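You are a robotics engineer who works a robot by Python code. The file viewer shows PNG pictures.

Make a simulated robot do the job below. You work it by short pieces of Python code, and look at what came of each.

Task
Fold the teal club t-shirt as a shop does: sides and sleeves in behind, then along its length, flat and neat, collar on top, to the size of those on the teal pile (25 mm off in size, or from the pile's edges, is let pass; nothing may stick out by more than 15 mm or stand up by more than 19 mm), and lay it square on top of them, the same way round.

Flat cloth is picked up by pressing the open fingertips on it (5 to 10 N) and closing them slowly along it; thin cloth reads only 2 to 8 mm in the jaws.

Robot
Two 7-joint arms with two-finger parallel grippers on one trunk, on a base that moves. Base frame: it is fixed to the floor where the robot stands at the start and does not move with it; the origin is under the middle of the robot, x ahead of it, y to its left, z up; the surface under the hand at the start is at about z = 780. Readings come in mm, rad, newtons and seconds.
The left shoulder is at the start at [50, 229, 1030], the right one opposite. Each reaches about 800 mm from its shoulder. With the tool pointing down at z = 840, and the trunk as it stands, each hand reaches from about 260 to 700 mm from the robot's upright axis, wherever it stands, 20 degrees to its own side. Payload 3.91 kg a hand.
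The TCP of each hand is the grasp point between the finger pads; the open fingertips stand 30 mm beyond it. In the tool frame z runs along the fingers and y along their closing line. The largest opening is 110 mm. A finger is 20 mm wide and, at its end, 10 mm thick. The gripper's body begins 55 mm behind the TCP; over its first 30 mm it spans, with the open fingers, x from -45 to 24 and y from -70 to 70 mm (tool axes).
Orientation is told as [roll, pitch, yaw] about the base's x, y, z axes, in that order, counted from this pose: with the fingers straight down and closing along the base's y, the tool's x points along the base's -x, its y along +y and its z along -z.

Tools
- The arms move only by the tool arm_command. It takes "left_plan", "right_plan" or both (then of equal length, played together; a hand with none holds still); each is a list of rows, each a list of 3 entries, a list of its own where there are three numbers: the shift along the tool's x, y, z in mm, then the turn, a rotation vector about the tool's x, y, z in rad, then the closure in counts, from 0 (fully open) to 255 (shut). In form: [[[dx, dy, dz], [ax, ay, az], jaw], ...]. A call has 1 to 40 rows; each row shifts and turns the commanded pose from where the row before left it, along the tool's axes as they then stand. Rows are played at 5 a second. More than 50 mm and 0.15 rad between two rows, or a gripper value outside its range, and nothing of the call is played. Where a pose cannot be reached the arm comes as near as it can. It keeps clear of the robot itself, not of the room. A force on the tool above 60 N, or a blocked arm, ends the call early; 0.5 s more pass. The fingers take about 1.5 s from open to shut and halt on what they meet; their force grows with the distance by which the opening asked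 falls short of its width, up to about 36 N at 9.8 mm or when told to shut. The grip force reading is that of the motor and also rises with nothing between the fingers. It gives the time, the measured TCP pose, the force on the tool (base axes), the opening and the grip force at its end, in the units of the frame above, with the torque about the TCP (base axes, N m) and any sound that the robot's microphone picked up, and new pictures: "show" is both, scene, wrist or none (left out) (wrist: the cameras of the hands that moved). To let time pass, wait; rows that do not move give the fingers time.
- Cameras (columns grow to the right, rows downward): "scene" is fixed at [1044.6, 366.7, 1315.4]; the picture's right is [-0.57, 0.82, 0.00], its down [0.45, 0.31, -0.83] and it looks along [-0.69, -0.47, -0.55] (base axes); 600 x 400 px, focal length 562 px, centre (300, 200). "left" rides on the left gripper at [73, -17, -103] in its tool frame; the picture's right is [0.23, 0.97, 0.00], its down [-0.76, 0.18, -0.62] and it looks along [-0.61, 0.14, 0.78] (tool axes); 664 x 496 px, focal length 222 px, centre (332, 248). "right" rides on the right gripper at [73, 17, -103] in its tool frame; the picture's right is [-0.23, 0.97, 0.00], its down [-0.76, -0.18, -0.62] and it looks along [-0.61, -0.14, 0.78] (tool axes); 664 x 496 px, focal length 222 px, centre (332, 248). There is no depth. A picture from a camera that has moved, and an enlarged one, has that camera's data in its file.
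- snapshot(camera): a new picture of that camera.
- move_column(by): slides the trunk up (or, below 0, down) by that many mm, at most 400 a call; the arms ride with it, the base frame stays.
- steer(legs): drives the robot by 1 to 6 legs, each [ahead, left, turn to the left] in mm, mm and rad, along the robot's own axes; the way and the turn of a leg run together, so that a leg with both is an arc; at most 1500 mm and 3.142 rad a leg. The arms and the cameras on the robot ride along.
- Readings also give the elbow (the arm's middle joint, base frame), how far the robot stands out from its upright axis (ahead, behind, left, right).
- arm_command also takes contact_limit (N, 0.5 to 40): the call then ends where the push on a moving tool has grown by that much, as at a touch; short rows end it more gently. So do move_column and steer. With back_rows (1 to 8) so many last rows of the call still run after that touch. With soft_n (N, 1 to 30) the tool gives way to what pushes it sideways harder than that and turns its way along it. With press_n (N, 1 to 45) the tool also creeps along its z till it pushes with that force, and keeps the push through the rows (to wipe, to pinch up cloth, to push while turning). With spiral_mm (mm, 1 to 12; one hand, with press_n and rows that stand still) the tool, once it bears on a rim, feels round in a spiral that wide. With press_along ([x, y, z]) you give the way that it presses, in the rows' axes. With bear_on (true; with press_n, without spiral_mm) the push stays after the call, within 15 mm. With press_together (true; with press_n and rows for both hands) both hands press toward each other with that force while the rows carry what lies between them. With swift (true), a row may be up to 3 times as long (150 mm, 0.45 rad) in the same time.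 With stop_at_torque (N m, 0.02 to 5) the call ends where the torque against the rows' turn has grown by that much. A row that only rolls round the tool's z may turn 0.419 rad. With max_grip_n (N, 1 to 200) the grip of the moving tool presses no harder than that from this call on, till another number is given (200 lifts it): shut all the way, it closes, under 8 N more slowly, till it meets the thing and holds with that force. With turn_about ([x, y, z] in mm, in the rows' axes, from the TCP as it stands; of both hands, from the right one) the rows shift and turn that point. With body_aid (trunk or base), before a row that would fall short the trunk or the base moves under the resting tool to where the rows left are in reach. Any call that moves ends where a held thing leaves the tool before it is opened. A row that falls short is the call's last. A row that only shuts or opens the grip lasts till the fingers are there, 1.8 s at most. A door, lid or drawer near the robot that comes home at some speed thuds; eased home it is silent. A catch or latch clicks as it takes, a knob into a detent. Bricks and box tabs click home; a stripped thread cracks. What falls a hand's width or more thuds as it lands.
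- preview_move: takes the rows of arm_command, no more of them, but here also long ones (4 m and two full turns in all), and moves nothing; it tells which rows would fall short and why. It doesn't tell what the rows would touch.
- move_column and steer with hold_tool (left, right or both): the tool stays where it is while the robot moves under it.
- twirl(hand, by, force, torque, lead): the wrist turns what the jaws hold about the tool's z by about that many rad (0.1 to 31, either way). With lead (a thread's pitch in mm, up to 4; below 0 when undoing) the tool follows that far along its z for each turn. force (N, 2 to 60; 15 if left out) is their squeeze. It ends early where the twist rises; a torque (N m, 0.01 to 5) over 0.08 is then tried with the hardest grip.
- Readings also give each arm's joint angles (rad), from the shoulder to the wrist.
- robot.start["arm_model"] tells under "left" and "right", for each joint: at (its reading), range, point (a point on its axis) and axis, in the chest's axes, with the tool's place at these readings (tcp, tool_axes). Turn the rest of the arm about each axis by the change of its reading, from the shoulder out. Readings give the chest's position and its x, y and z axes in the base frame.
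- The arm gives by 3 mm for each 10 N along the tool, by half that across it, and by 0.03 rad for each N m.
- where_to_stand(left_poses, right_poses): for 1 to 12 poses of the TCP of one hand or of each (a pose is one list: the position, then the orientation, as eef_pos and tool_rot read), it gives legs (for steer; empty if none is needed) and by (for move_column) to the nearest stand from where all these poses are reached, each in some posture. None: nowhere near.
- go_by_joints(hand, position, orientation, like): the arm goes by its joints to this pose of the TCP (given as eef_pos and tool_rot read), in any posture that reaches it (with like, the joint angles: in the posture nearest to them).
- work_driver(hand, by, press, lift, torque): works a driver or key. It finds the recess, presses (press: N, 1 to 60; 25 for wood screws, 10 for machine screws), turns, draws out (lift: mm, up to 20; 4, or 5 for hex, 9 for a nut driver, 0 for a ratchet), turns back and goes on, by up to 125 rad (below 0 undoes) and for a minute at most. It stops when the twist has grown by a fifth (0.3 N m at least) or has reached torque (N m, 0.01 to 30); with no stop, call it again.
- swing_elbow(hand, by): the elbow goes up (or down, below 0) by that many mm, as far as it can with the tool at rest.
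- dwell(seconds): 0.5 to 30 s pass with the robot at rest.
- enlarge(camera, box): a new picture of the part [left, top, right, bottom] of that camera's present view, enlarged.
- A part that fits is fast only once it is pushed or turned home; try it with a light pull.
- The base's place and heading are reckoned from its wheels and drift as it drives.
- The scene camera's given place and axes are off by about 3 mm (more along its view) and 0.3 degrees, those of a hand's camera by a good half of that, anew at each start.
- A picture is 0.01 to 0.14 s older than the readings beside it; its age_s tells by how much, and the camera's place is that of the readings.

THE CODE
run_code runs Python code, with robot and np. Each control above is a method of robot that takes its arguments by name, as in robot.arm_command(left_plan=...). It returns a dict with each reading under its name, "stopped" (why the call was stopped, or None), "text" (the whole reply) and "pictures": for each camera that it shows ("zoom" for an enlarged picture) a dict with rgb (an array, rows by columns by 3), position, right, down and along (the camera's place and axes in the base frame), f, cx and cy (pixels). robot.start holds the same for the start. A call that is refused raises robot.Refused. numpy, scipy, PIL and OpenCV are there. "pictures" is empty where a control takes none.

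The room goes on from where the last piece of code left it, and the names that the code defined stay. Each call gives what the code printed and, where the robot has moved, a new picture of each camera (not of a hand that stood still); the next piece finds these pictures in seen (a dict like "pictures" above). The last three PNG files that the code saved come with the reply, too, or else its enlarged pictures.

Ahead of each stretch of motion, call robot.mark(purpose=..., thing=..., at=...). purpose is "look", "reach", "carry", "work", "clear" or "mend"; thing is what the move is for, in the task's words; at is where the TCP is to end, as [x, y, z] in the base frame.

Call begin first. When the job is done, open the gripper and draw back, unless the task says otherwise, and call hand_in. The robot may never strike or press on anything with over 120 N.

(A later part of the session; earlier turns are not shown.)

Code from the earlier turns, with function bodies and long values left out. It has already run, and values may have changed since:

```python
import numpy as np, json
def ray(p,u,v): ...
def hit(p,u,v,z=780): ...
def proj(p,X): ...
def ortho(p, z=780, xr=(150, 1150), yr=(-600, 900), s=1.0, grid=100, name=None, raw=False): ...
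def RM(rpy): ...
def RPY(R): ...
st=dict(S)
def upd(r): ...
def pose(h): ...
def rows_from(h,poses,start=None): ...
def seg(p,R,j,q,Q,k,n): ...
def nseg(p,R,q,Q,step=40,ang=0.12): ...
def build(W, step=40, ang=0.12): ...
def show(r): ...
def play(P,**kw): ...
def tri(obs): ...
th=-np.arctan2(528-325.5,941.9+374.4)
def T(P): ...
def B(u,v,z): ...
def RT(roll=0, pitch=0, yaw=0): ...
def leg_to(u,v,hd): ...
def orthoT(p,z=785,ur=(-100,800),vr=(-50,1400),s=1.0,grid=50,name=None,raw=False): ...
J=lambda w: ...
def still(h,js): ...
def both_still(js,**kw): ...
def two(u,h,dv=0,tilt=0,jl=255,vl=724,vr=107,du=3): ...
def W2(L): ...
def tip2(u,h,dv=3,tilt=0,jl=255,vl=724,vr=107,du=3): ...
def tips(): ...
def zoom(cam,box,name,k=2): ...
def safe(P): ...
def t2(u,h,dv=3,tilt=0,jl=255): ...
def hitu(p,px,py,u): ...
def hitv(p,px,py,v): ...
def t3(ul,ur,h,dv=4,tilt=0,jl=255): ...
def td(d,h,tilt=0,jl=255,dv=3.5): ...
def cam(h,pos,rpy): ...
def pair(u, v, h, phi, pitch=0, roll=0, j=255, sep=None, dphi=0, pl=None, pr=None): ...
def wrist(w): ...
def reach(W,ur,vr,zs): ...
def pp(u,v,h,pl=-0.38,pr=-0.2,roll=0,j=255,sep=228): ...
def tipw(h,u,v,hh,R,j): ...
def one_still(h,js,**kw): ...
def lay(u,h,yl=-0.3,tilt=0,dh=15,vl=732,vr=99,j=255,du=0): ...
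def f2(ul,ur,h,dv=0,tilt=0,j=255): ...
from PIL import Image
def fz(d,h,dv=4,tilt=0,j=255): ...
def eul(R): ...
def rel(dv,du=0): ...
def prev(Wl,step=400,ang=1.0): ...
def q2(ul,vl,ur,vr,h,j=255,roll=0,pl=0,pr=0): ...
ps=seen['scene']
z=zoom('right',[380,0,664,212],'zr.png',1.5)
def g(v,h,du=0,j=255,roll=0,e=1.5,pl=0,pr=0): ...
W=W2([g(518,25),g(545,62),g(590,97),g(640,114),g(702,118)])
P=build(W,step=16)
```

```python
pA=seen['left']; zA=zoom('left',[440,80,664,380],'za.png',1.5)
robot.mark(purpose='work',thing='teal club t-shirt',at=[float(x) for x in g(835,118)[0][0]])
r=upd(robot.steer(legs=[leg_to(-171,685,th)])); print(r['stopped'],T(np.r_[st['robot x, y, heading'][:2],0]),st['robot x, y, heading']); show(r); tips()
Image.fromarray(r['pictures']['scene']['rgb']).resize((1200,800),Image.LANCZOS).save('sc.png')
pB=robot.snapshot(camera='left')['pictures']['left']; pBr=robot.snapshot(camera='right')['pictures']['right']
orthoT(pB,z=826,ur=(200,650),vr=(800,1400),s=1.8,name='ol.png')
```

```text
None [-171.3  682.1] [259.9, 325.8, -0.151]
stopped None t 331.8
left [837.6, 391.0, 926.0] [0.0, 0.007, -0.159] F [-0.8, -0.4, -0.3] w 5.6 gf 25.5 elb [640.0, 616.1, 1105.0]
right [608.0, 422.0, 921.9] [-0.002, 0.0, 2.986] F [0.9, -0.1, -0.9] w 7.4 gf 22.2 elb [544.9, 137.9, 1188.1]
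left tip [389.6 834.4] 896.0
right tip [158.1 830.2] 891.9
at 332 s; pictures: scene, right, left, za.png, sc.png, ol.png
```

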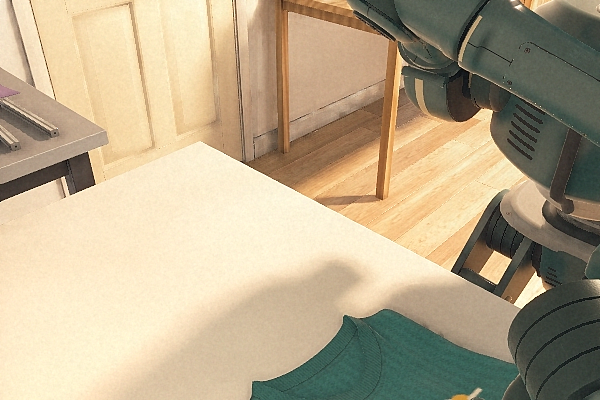

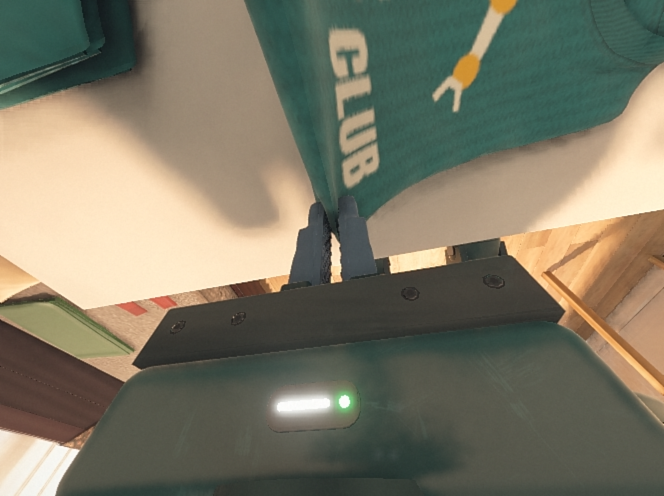

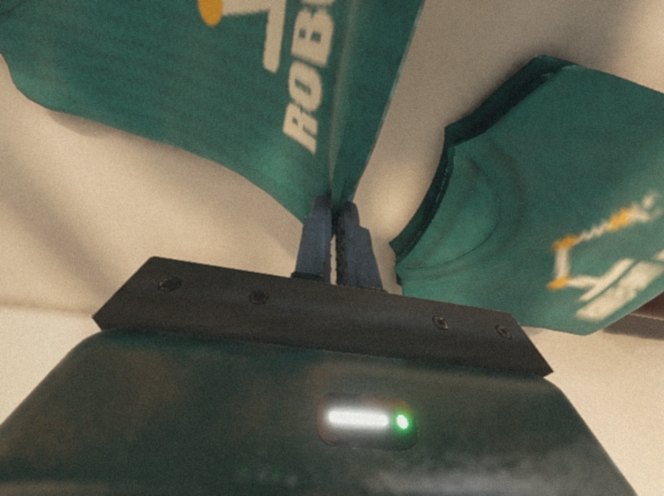

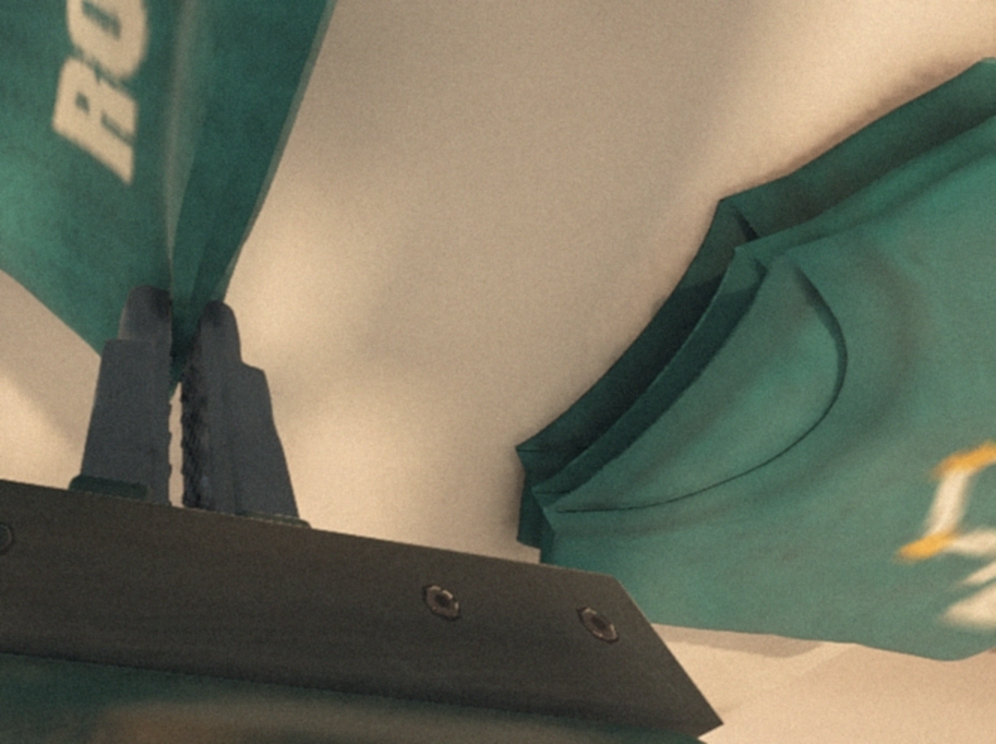

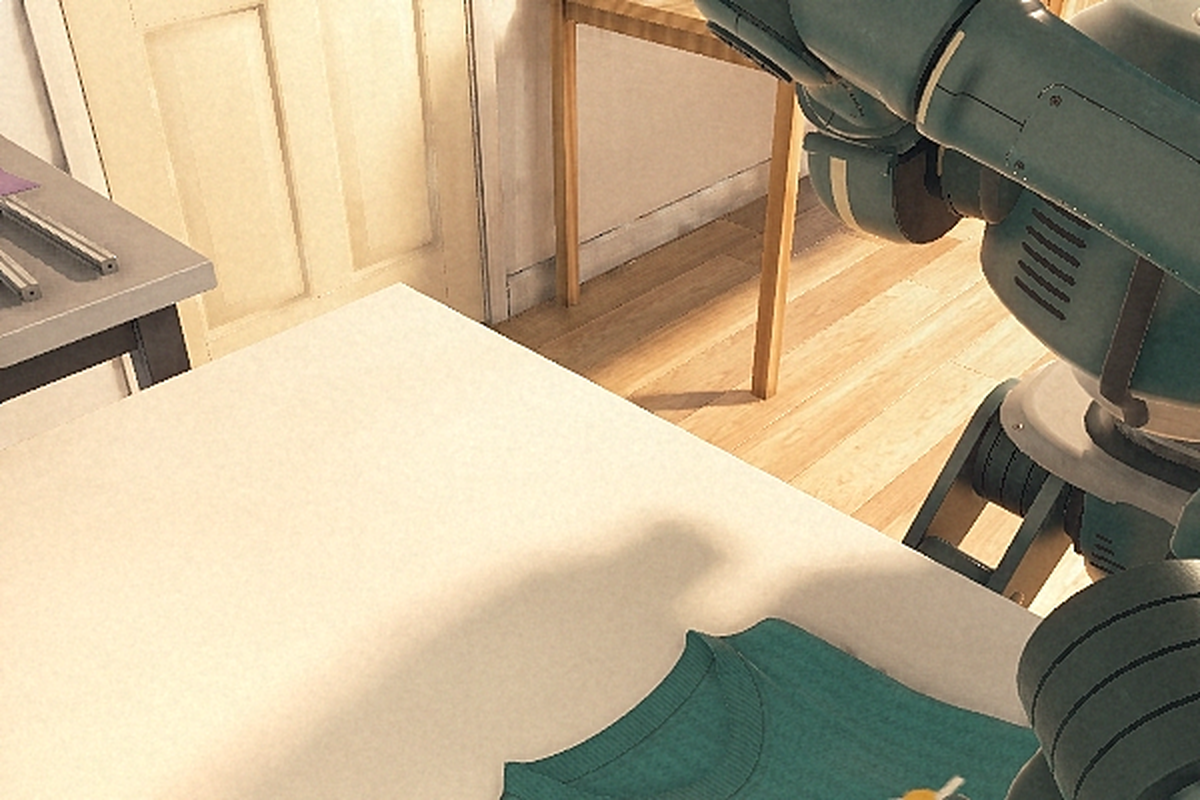

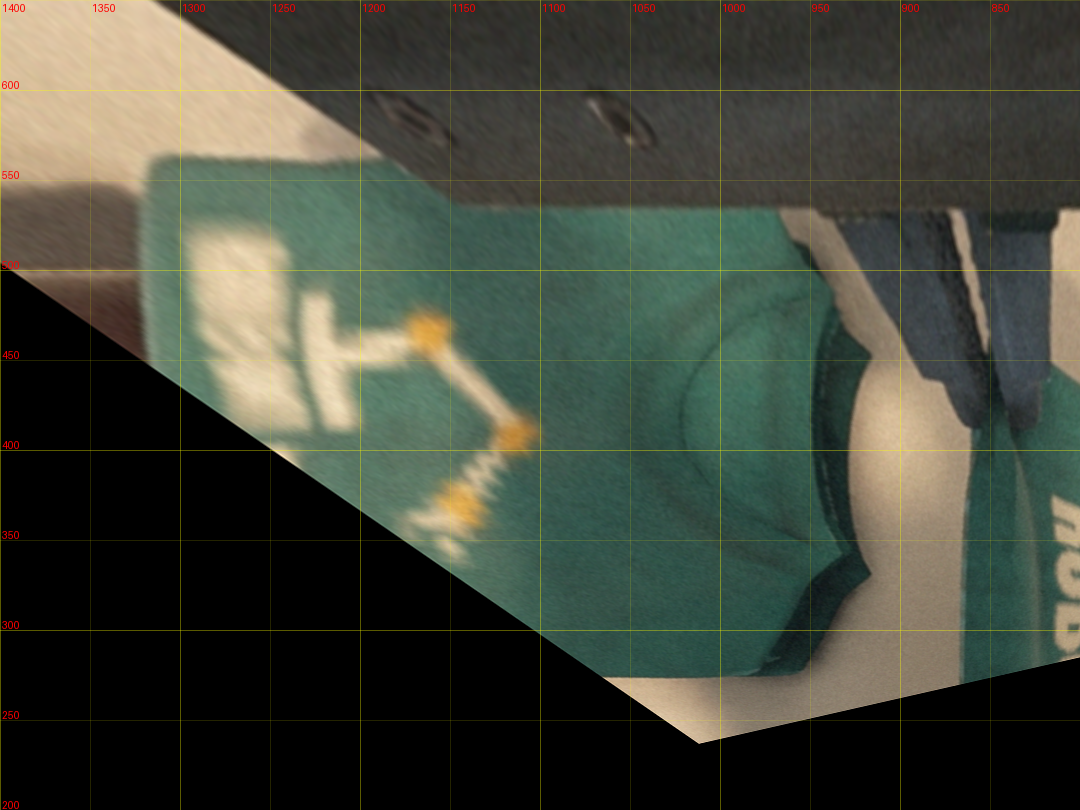

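```python
def base(): return T(np.r_[st['robot x, y, heading'][:2],0])
def G(u,v,h,pl=0,pr=0,roll=0,j=255,sep=230): return q2(u+sep/2,v+2,u-sep/2,v-2,h,j,roll,pl,pr)
b=base(); print(b, st['chest position'])
def test(u,relv,h,pl,pr,du=0):
    P=build(W2([G(u+du,b[1]+relv,h,pl,pr)]),step=100,ang=0.5)
    t=robot.preview_move(**{k+'_plan':rows_from(k,P[k]) for k in P})['text']
    return 'ok' if t.startswith('every') else t[:150]
for relv,h in [(150,100),(100,100),(50,100),(0,100),(-50,100),(150,60)]:
    for pl_,pr_ in [(-0.15,0),(-0.2,-0.05),(-0.25,-0.1),(-0.3,-0.12),(-0.38,-0.2),(-0.5,-0.3)]:
        t=test(415,relv,h,pl_,pr_)
        if t=='ok': print(relv,h,'ok at',pl_,pr_); break
    else: print(relv,h,t)
for relv in(-60,-80,-100,-110,-120): print(relv,test(274,relv,114,0,0))
```

```text
[-171.3  682.1] [260.5, 325.3, 1040.6]
150 100 ok at -0.25 -0.1
100 100 ok at -0.3 -0.12
50 100 ok at -0.38 -0.2
0 100 ok at -0.5 -0.3
-50 100 ok at -0.5 -0.3
150 60 ok at -0.25 -0.1
-60 ok
-80 ok
-100 ok
-110 left hand would fall short: row 3 (row 3: joint 2 at its end (1 is at the shoulder); short by 10.0 mm and 0.0 rad; no clear posture reaches the last p
-120 left hand would fall short: row 3 (row 3: joint 2 at its end (1 is at the shoulder); short by 21.0 mm and 0.0 rad; no clear posture reaches the last p
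at 332 s; pictures: scene
```

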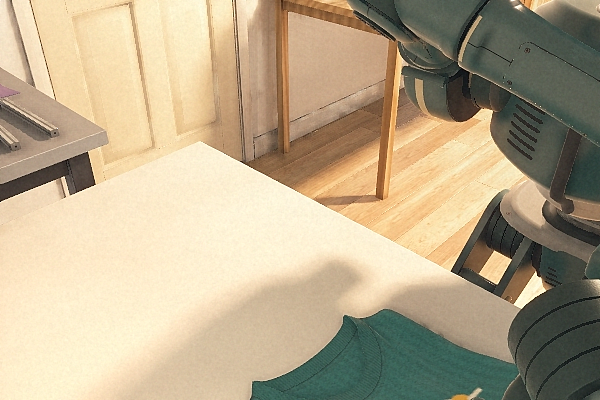

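```python
for relv in (165,180,200,220,240):
    print(relv,test(415,relv,100,-0.25,-0.1),'|',test(415,relv,60,-0.25,-0.1))
for relv in (180,200):
    P=build(W2([G(415,b[1]+relv,60,-0.27,-0.11,roll=-0.2)]),step=100,ang=0.5); safe(P)
```

```text
165 left hand would fall short: row 2 (row 2: the arm would meet the other arm; short by 4.0 mm and 0.0 rad; another posture of the arm reaches the last p | ok
180 ok | left hand would fall short: row 2 (row 2: the arm would meet the other arm; short by 5.0 mm and 0.0 rad; another posture of the arm reaches the last p
200 left hand would fall short: row 2 (row 2: the arm would meet the other arm; short by 5.0 mm and 0.0 rad; another posture of the arm reaches the last p | right hand would fall short: row 2 (row 2: joint 2 at its end (1 is at the shoulder); short by 16.0 mm and 0.017 rad; no clear posture reaches the las
220 right hand would fall short: row 2 (row 2: joint 2 at its end (1 is at the shoulder); short by 43.0 mm and 0.017 rad; no clear posture reaches the las | right hand would fall short: row 2 (row 2: joint 2 at its end (1 is at the shoulder); short by 45.0 mm and 0.017 rad; no clear posture reaches the las
240 right hand would fall short: row 2 (row 2: joint 2 at its end (1 is at the shoulder); short by 66.0 mm and 0.035 rad; no clear posture reaches the las | right hand would fall short: row 2 (row 2: joint 2 at its end (1 is at the shoulder); short by 65.0 mm and 0.035 rad; no clear posture reaches the las
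right hand would fall short: row 2 (row 2: joint 2 at its end (1 is at the shoulder); short by 43.0 mm and 0.052 rad; no clear posture reaches the last pose from here; it does with the base 71.0 mm ahead and 71.0 to the left; it does with the tool turned by [0.157, -0.209, 0.052] rad about the base axes; with body_aid the robot looks for a place from which the rows are in reach)
right hand would fall short: row 2 (row 2: joint 2 at its end (1 is at the shoulder); short by 63.0 mm and 0.087 rad; no clear posture reaches the last pose from here; it does with the base 71.0 mm ahead and 71.0 to the left; it does with the tool turned by [0.314, -0.401, 0.122] rad about the base axes; with body_aid the robot looks for a place from which the rows are in reach)
at 332 s; pictures: scene
```

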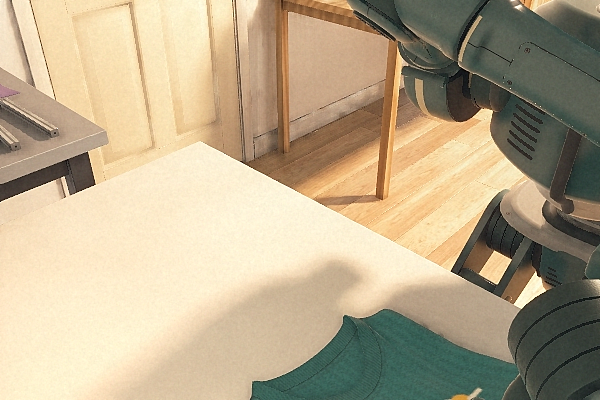

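```python
robot.mark(purpose='carry',thing='teal club t-shirt',at=[float(x) for x in G(415,1060,100,-0.28,-0.16)[0][0]])
r=upd(robot.steer(legs=[leg_to(-170,920,th)],hold_tool='both')); print(r['stopped'],base(),st['robot x, y, heading']); show(r); tips()
pC=robot.snapshot(camera='left')['pictures']['left']
orthoT(pC,z=830,ur=(200,650),vr=(800,1400),s=1.8,name='ol.png')
b=base()
W=W2([G(282,852,113,0,0),G(310,900,110,-0.02,-0.01),G(345,955,106,-0.1,-0.04)]); P=build(W,step=16,ang=0.05)
print(safe(P))
W_=W2([G(282,852,113,0,0),G(310,900,110,-0.02,-0.01),G(345,955,106,-0.12,-0.04),G(385,1015,102,-0.22,-0.11),G(415,b[1]+140,100,-0.28,-0.16)]); print(safe(build(W_,step=16,ang=0.05)))
```

```text
None [-170.3  917. ] [296.6, 557.8, -0.151]
stopped None t 337.1
left [837.2, 389.5, 925.4] [0.002, 0.003, -0.158] F [-0.2, -0.2, -0.7] w 5.6 gf 25.6 elb [645.1, 617.8, 1089.1]
right [608.2, 420.0, 921.5] [-0.002, -0.006, 2.986] F [0.8, 0.1, -0.4] w 7.4 gf 22.1 elb [513.2, 149.0, 1200.0]
left tip [389.5 832.9] 895.4
right tip [158.4 828.2] 891.5
every row is in reach
True
every row is in reach
True
at 337 s; pictures: scene, ol.png
```

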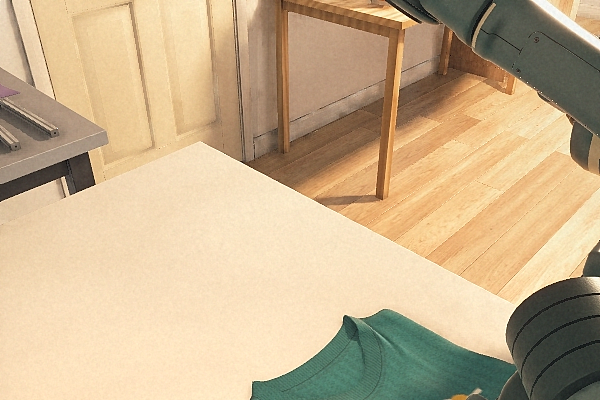

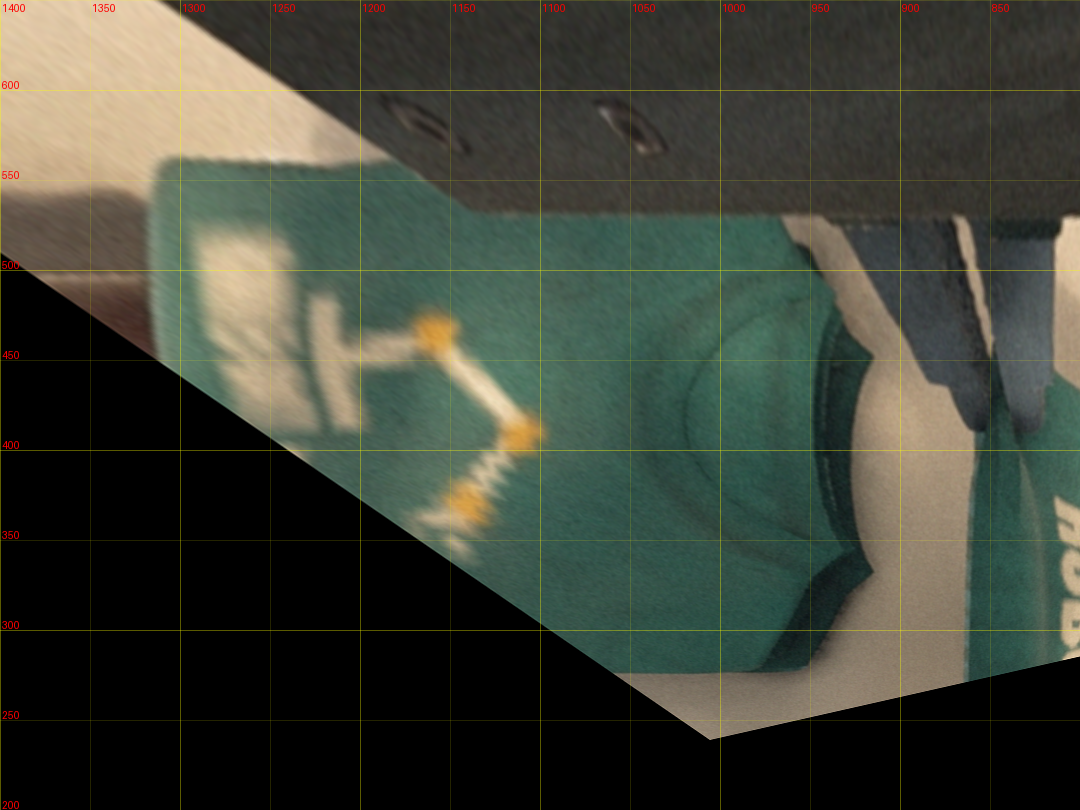

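```python
W=W2([G(285,850,113,0,0),G(316,898,110,-0.03,-0.01),G(355,960,106,-0.14,-0.05)]); P=build(W,step=16,ang=0.05)
if safe(P):
    r=play(P,show='both'); tips()
    pD=r['pictures']['left']; pDr=r['pictures']['right']
    orthoT(pD,z=830,ur=(200,650),vr=(800,1400),s=1.8,name='ol.png')
    orthoT(pDr,z=792,ur=(50,450),vr=(500,1300),s=1.4,name='or.png')
    orthoT(pD,z=796,ur=(200,650),vr=(500,1300),s=1.4,name='ol2.png')
```

```text
every row is in reach
stopped None t 339.9
left [932.2, 505.6, 917.2] [-0.002, -0.135, -0.155] F [-0.7, -0.8, -0.7] w 5.6 gf 26.2 elb [681.1, 708.0, 1088.0]
right [707.2, 536.8, 914.1] [0.002, 0.049, 2.99] F [0.4, 0.2, -0.3] w 7.4 gf 22.1 elb [584.3, 272.0, 1182.0]
left tip [469.9 961.9] 887.5
right tip [240.2 958.6] 884.1
at 340 s; pictures: scene, right, left, ol.png, or.png, ol2.png
```

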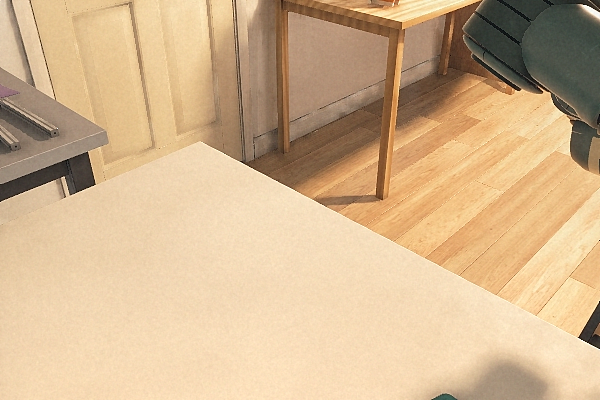

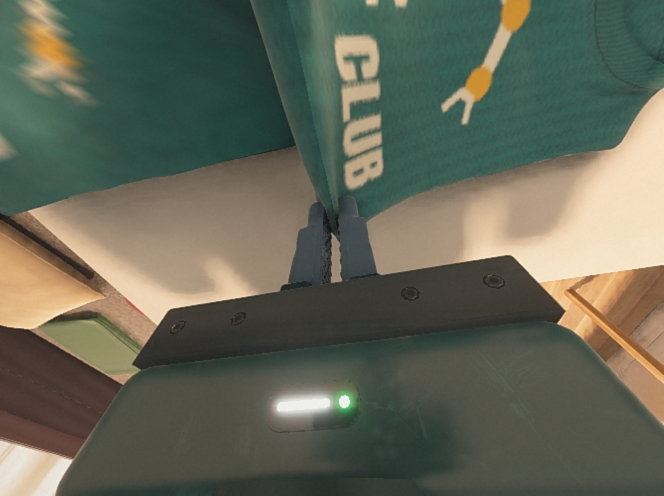

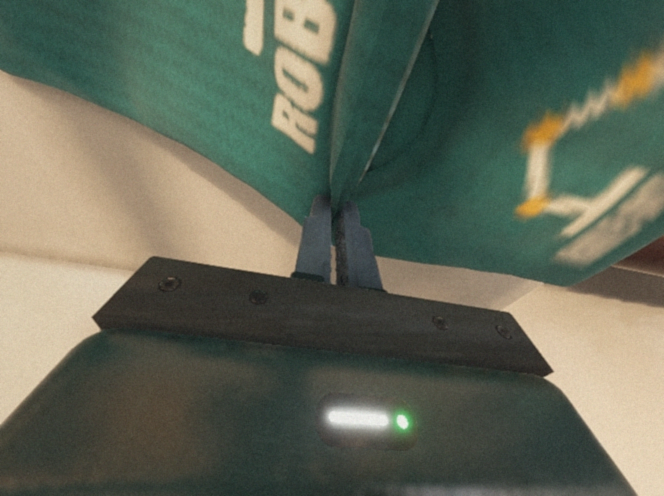

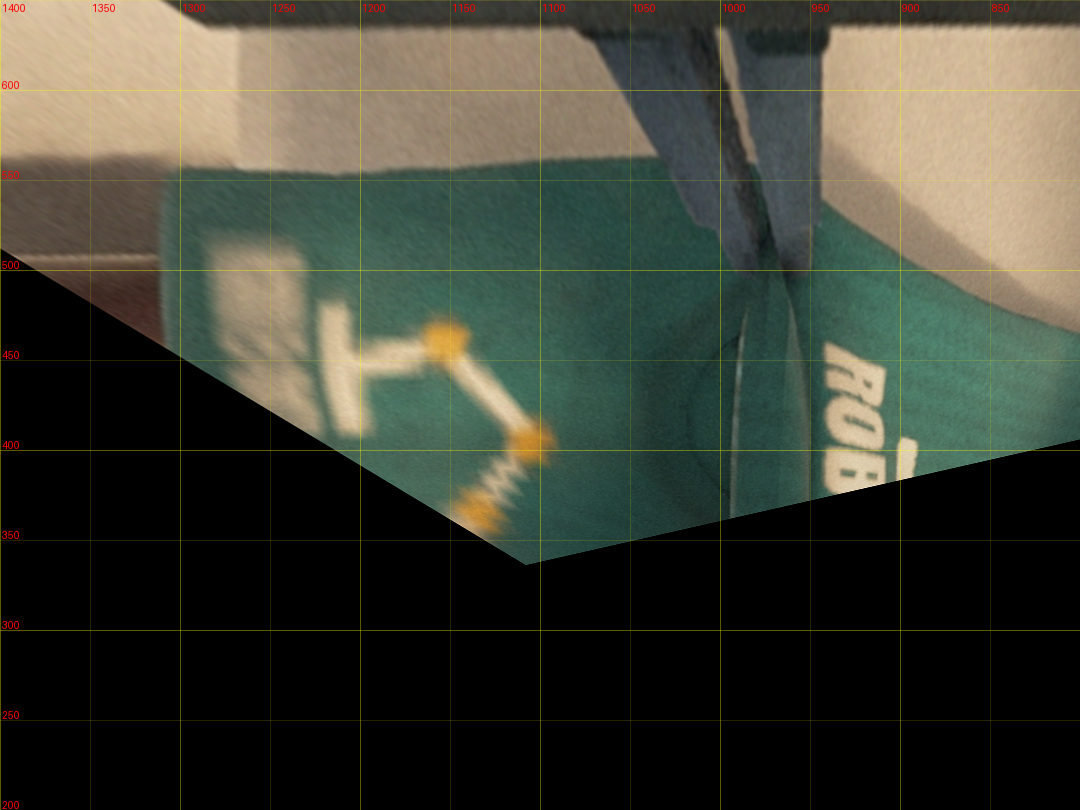

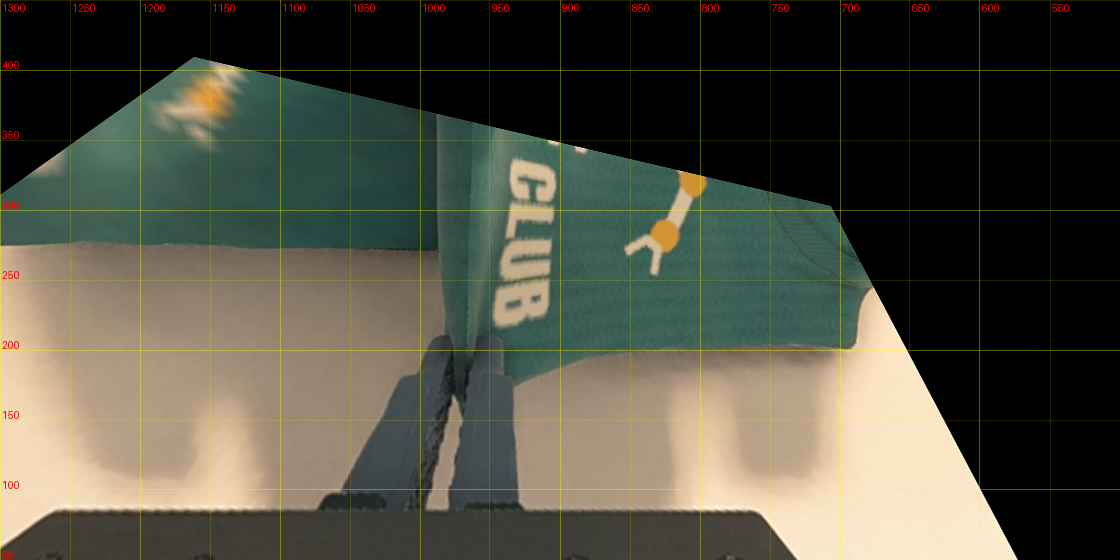

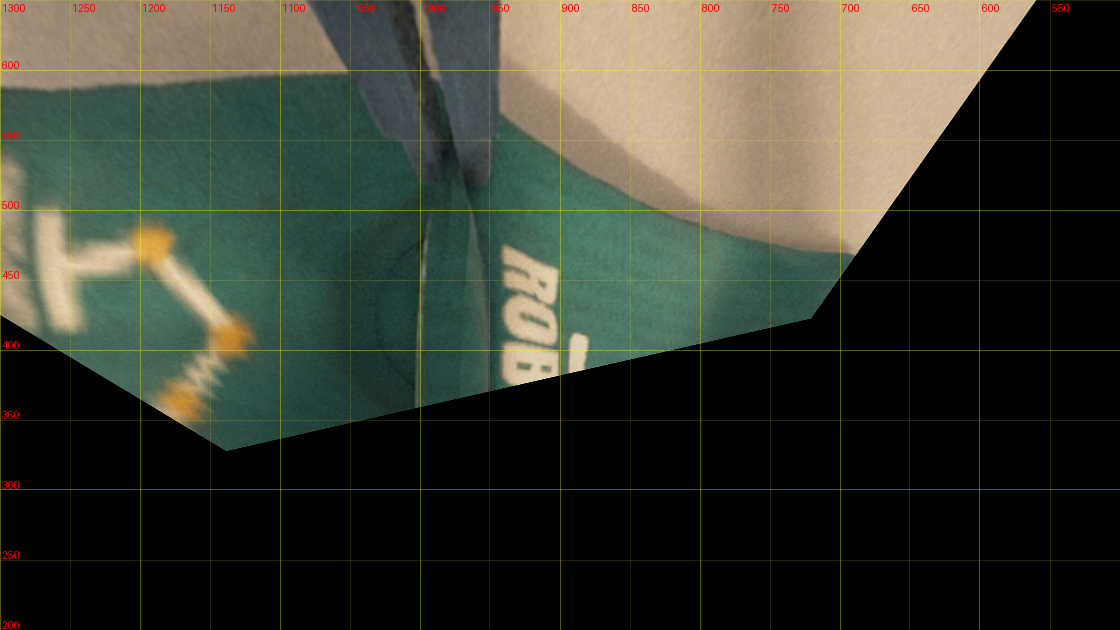

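```python
W=W2([G(390,1012,104,-0.23,-0.11),G(420,b[1]+143,102,-0.29,-0.17)]); P=build(W,step=15,ang=0.05)
if safe(P):
    r=play(P,show='both'); tips()
    pE=r['pictures']['left']; pEr=r['pictures']['right']
    orthoT(pE,z=830,ur=(300,700),vr=(700,1400),s=1.6,name='ol.png')
    orthoT(pEr,z=826,ur=(150,550),vr=(700,1400),s=1.6,name='or.png')
```

```text
every row is in reach
stopped None t 342.3
left [1006.8, 595.4, 913.8] [-0.002, -0.295, -0.154] F [-1.7, -1.3, -0.9] w 5.6 gf 25.7 elb [689.0, 748.0, 1079.0]
right [782.6, 625.7, 910.0] [0.002, 0.173, 2.988] F [1.1, -0.2, -0.6] w 7.4 gf 22.1 elb [597.9, 377.0, 1149.9]
left tip [ 534.6 1062. ] 885.1
right tip [ 304.9 1057.9] 880.4
at 342 s; pictures: scene, right, left, ol.png, or.png
```

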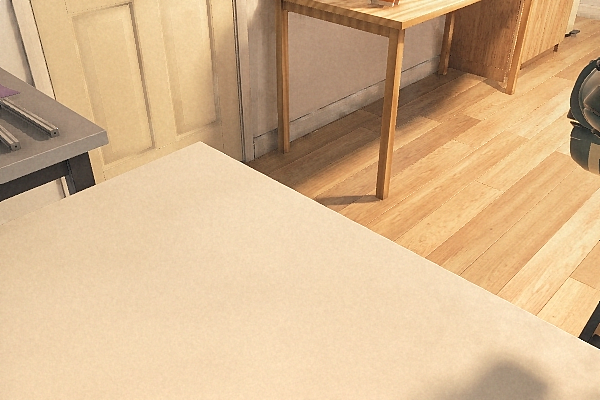

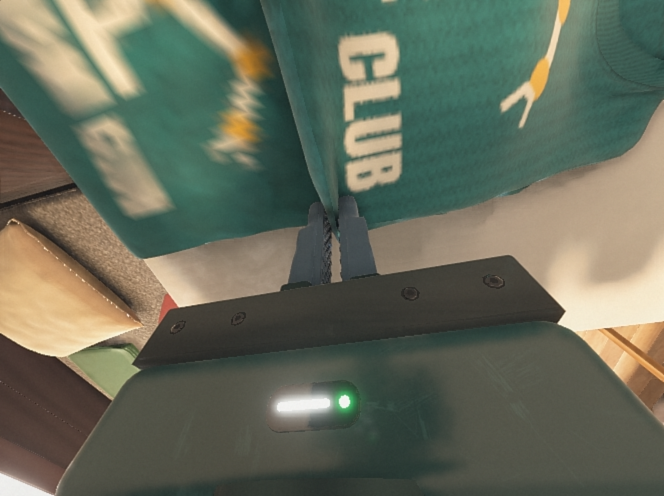

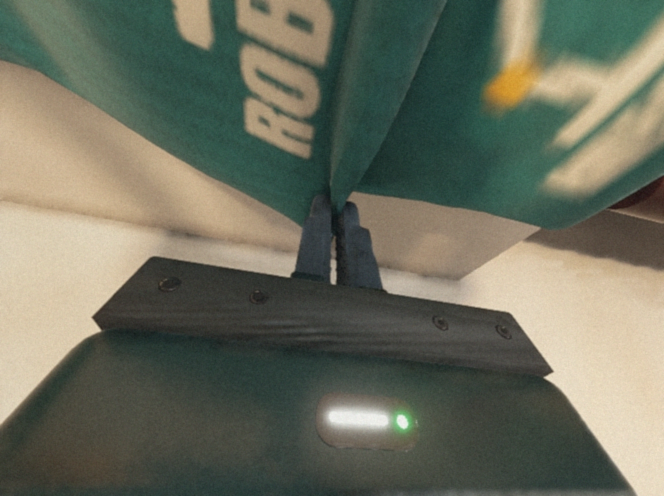

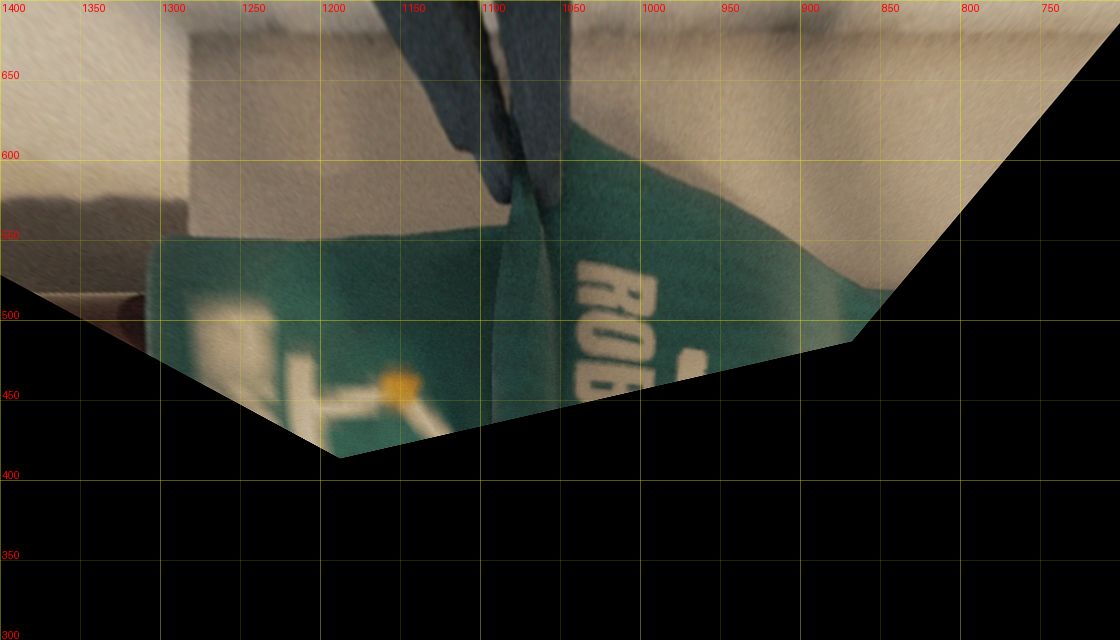

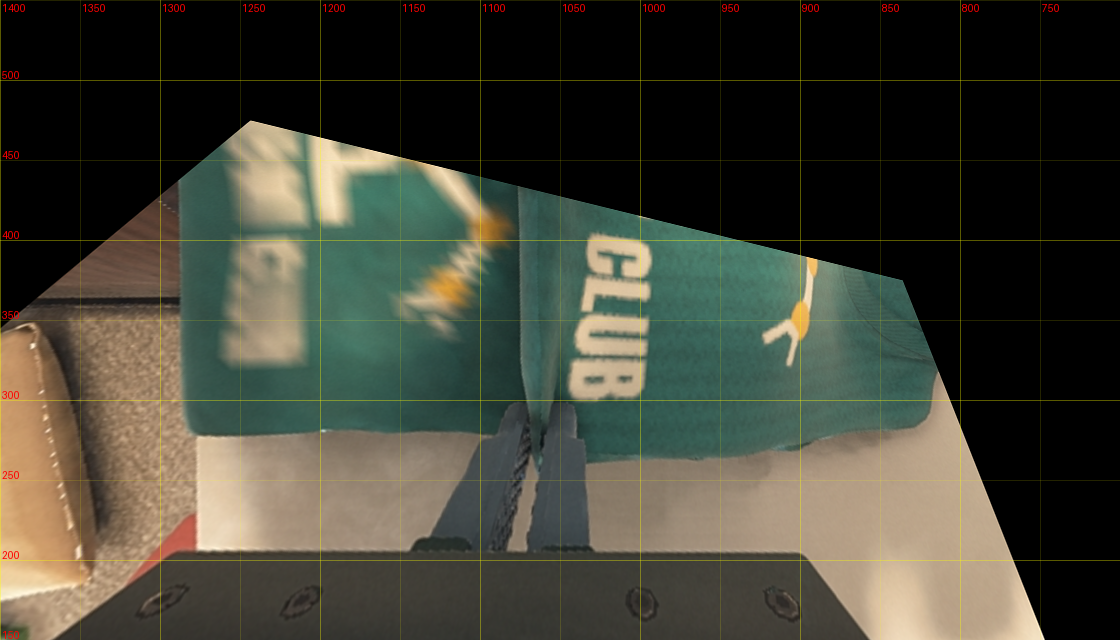

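```python
from scipy import ndimage as ndi
def dots(p,zz=832):
    a=p['rgb'].astype(float); m=(a[...,0]>a[...,2]*1.9)&(a[...,0]>a[...,1]*1.05)&(a[...,0]>110)
    lab,n=ndi.label(m); out=[]
    for i in range(1,n+1):
        s=(lab==i).sum()
        if s<25 or s>3500: continue
        y,x=ndi.center_of_mass(lab==i); d=ray(p,x+.5,y+.5)
        if d[2]>=0: continue
        t=T(hit(p,x+.5,y+.5,zz))
        if 330<t[0]<500 and 1070<t[1]<1190: out.append((x+.5,y+.5,t,s))
    return out
obs={}
for nm,p in dict(pB=pB,pC=pC,pD=pD,pE=pE,pDr=pDr,pEr=pEr).items():
    print(nm,T(p['position']),round(p['position'][2]),[(round(x),round(y),tuple(t),int(s)) for x,y,t,s in dots(p)])
    for x,y,t,s in dots(p):
        k='base' if t[0]>435 else 'mid' if t[0]>385 else 'wrist'
        obs.setdefault((k,nm.endswith('r')),[]).append((p,x,y))
for k,o in obs.items():
    if len(o)>1: X,e=tri(o); print(k,T(X),X[2],e)
for k in('mid','wrist'):
    o=obs.get((k,True),[])+obs.get((k,False),[]); X,e=tri(o); print(k,'all',T(X),X[2],e)
```

```text
pB [318.  818.4] 1030 [(620, 220, (np.float64(367.7), np.float64(1133.5)), 232), (566, 243, (np.float64(404.9), np.float64(1105.1)), 180), (559, 283, (np.float64(460.3), np.float64(1151.5)), 146)]
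pC [317.3 816.6] 1029 [(622, 222, (np.float64(369.4), np.float64(1136.6)), 225), (568, 245, (np.float64(406.7), np.float64(1107.4)), 183), (561, 285, (np.float64(462.8), np.float64(1155.1)), 144)]
pD [380.  945.9] 1010 [(636, 80, (np.float64(365.4), np.float64(1131.4)), 1112), (545, 132, (np.float64(403.0), np.float64(1103.5)), 795), (533, 206, (np.float64(458.8), np.float64(1150.5)), 413)]
pE [ 426.5 1045.7] 992 [(513, 83, (np.float64(455.8), np.float64(1149.3)), 1601)]
pDr [307.1 941.7] 1021 [(51, 48, (np.float64(368.2), np.float64(1113.9)), 1039)]
pEr [ 354.3 1040.8] 1024 [(250, 61, (np.float64(405.7), np.float64(1093.8)), 699), (240, 128, (np.float64(370.0), np.float64(1116.9)), 618)]
('wrist', False) [ 366.3 1122.8] 839.9 [1.0, 1.0, 0.5]
('mid', False) [ 402.7 1097.4] 838.3 [0.9, 1.0, 0.7]
('base', False) [ 456.5 1144.3] 837.6 [1.3, 1.8, 0.3, 2.1]
('wrist', True) [ 370.4 1119.5] 825.8 [0.2, 0.2]
mid all [ 401.6 1091.5] 842.9 [1.3, 1.6, 0.2, 1.8]
wrist all [ 366.1 1110.2] 846.5 [7.0, 3.0, 2.0, 1.7, 4.4]
at 342 s; pictures: none, as the robot has not moved
```

```python
print(robot.start['stands out'], st['stands out'], T(st['left_elbow']), st['left_elbow'][2])
for relv in (165,175,185):
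    print(relv,test(418,relv,66,-0.28,-0.17),test(418,relv,110,-0.28,-0.17))
Image.fromarray(pBr['rgb']).resize((1328,992),Image.LANCZOS).save('a.png')
z=zoom('right',[0,100,240,496],'b.png',1.2)
```

```text
[440.0, 300.0, 450.0, 480.0] [720.0, 300.0, 310.0, 300.0] [ 188.6 1164.6] 1079.0
165 ok ok
175 ok ok
185 ok ok
at 342 s; pictures: scene, a.png, b.png
```

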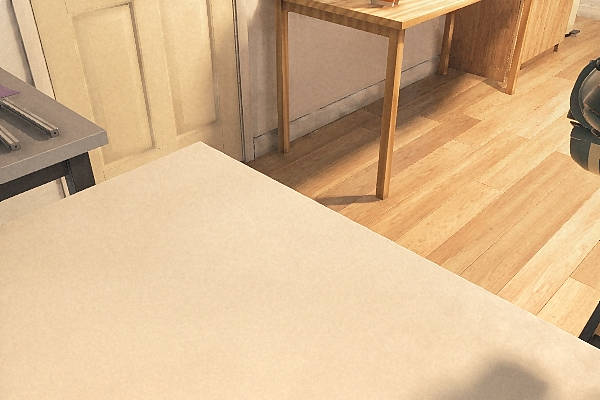

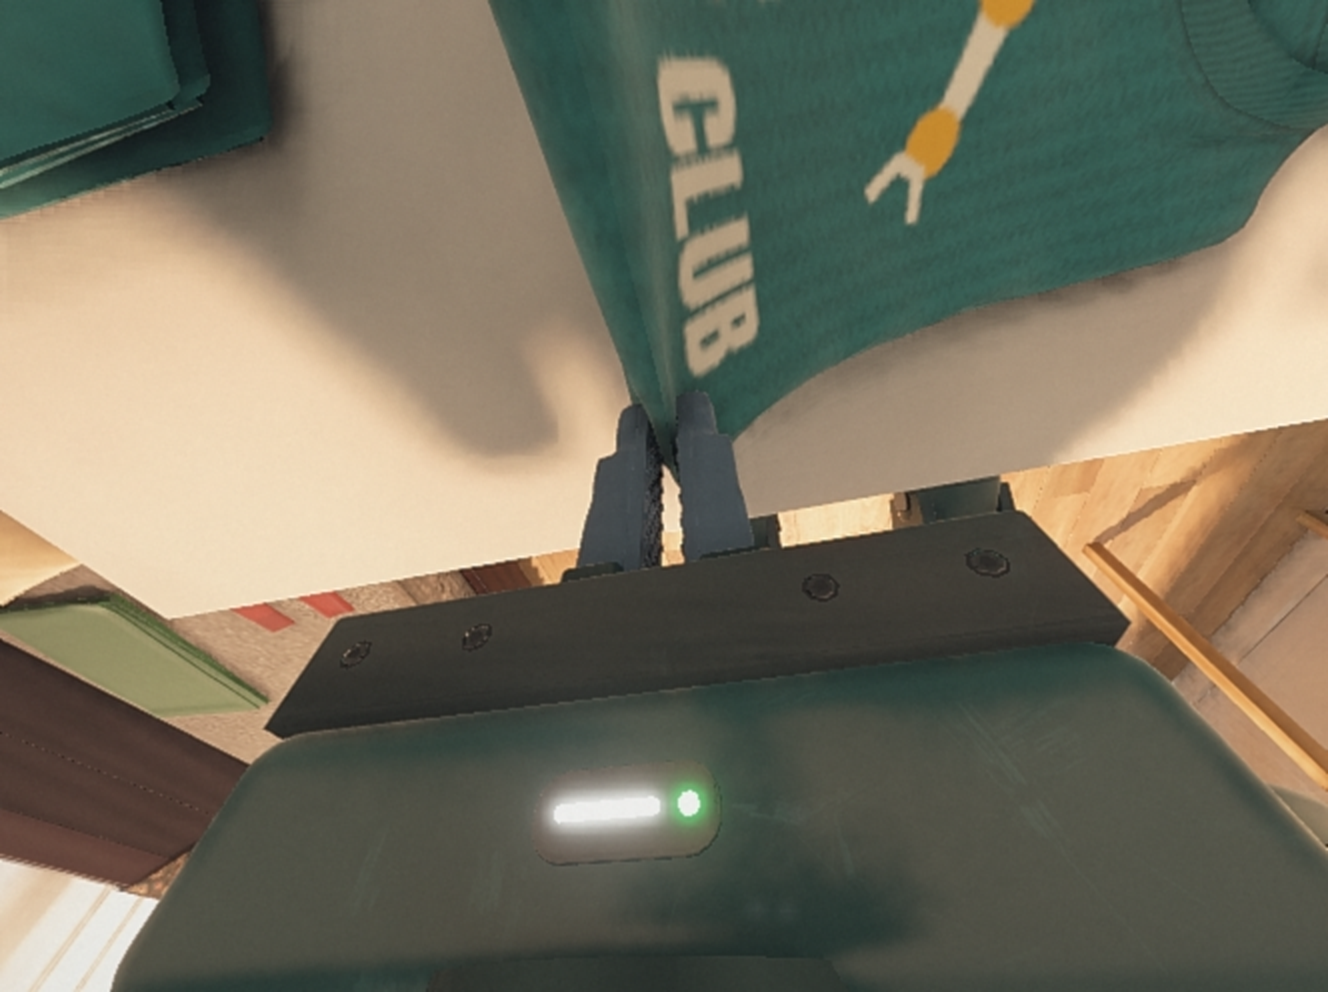

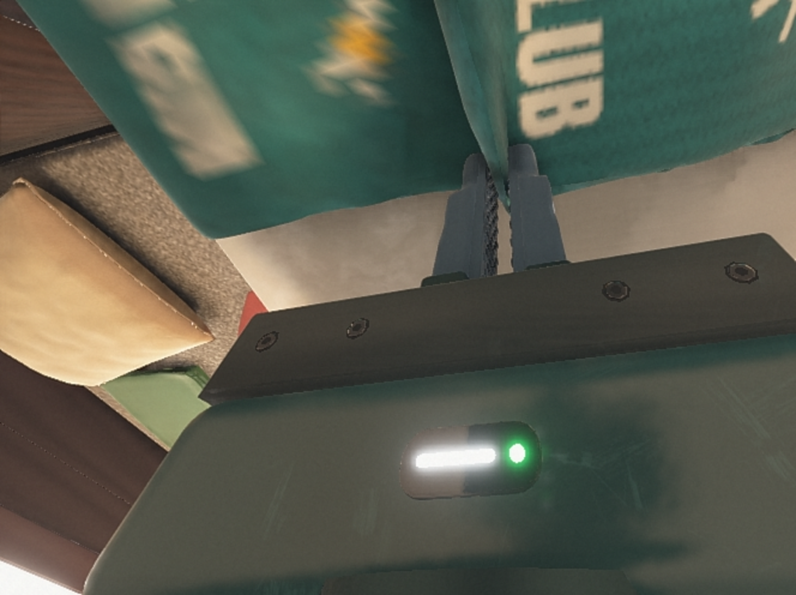

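```python
robot.mark(purpose='carry',thing='teal club t-shirt',at=[float(x) for x in G(420,1245,102,-0.29,-0.17)[0][0]])
hd=st['robot x, y, heading'][2]
r=upd(robot.steer(legs=[leg_to(-170,1102,hd)])); print(r['stopped'],base(),st['robot x, y, heading']); show(r); tips(); print(r['text'][-300:])
pF=robot.snapshot(camera='left')['pictures']['left']; pFr=robot.snapshot(camera='right')['pictures']['right']
orthoT(pF,z=838,ur=(300,700),vr=(850,1400),s=1.8,name='ol.png')
orthoT(pFr,z=830,ur=(150,550),vr=(850,1400),s=1.8,name='or.png')
```

```text
stopped in leg 1: the robot was blocked (the scanner: something stands in the base's way); the commanded pose is now the measured one [-169.2 1047.9] [317.6, 687.0, -0.148]
stopped stopped in leg 1: the robot was blocked (the scanner: something stands in the base's way); the commanded pose is now the measured one t 348.1
left [1025.0, 723.4, 913.4] [-0.002, -0.295, -0.152] F [-1.0, -0.7, -0.8] w 5.6 gf 26.2 elb [707.0, 877.0, 1079.0]
right [801.2, 752.6, 909.8] [0.002, 0.173, 2.99] F [0.9, -0.4, -0.4] w 7.6 gf 21.4 elb [616.9, 504.1, 1150.1]
left tip [ 533.2 1191.3] 884.7
right tip [ 304.  1186.2] 880.2
720.0, 300.0, 310.0, 300.0]
chest position: [316.4, 684.6, 1039.9]
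chest axes: [[0.9887, -0.1497, 0.0], [0.1497, 0.9887, 0.0001], [0.0, -0.0001, 1.0]]
stops so far: 2
stopped in leg 1: the robot was blocked (the scanner: something stands in the base's way); the commanded pose is now the measured one
at 348 s; pictures: scene, right, left, ol.png, or.png
```

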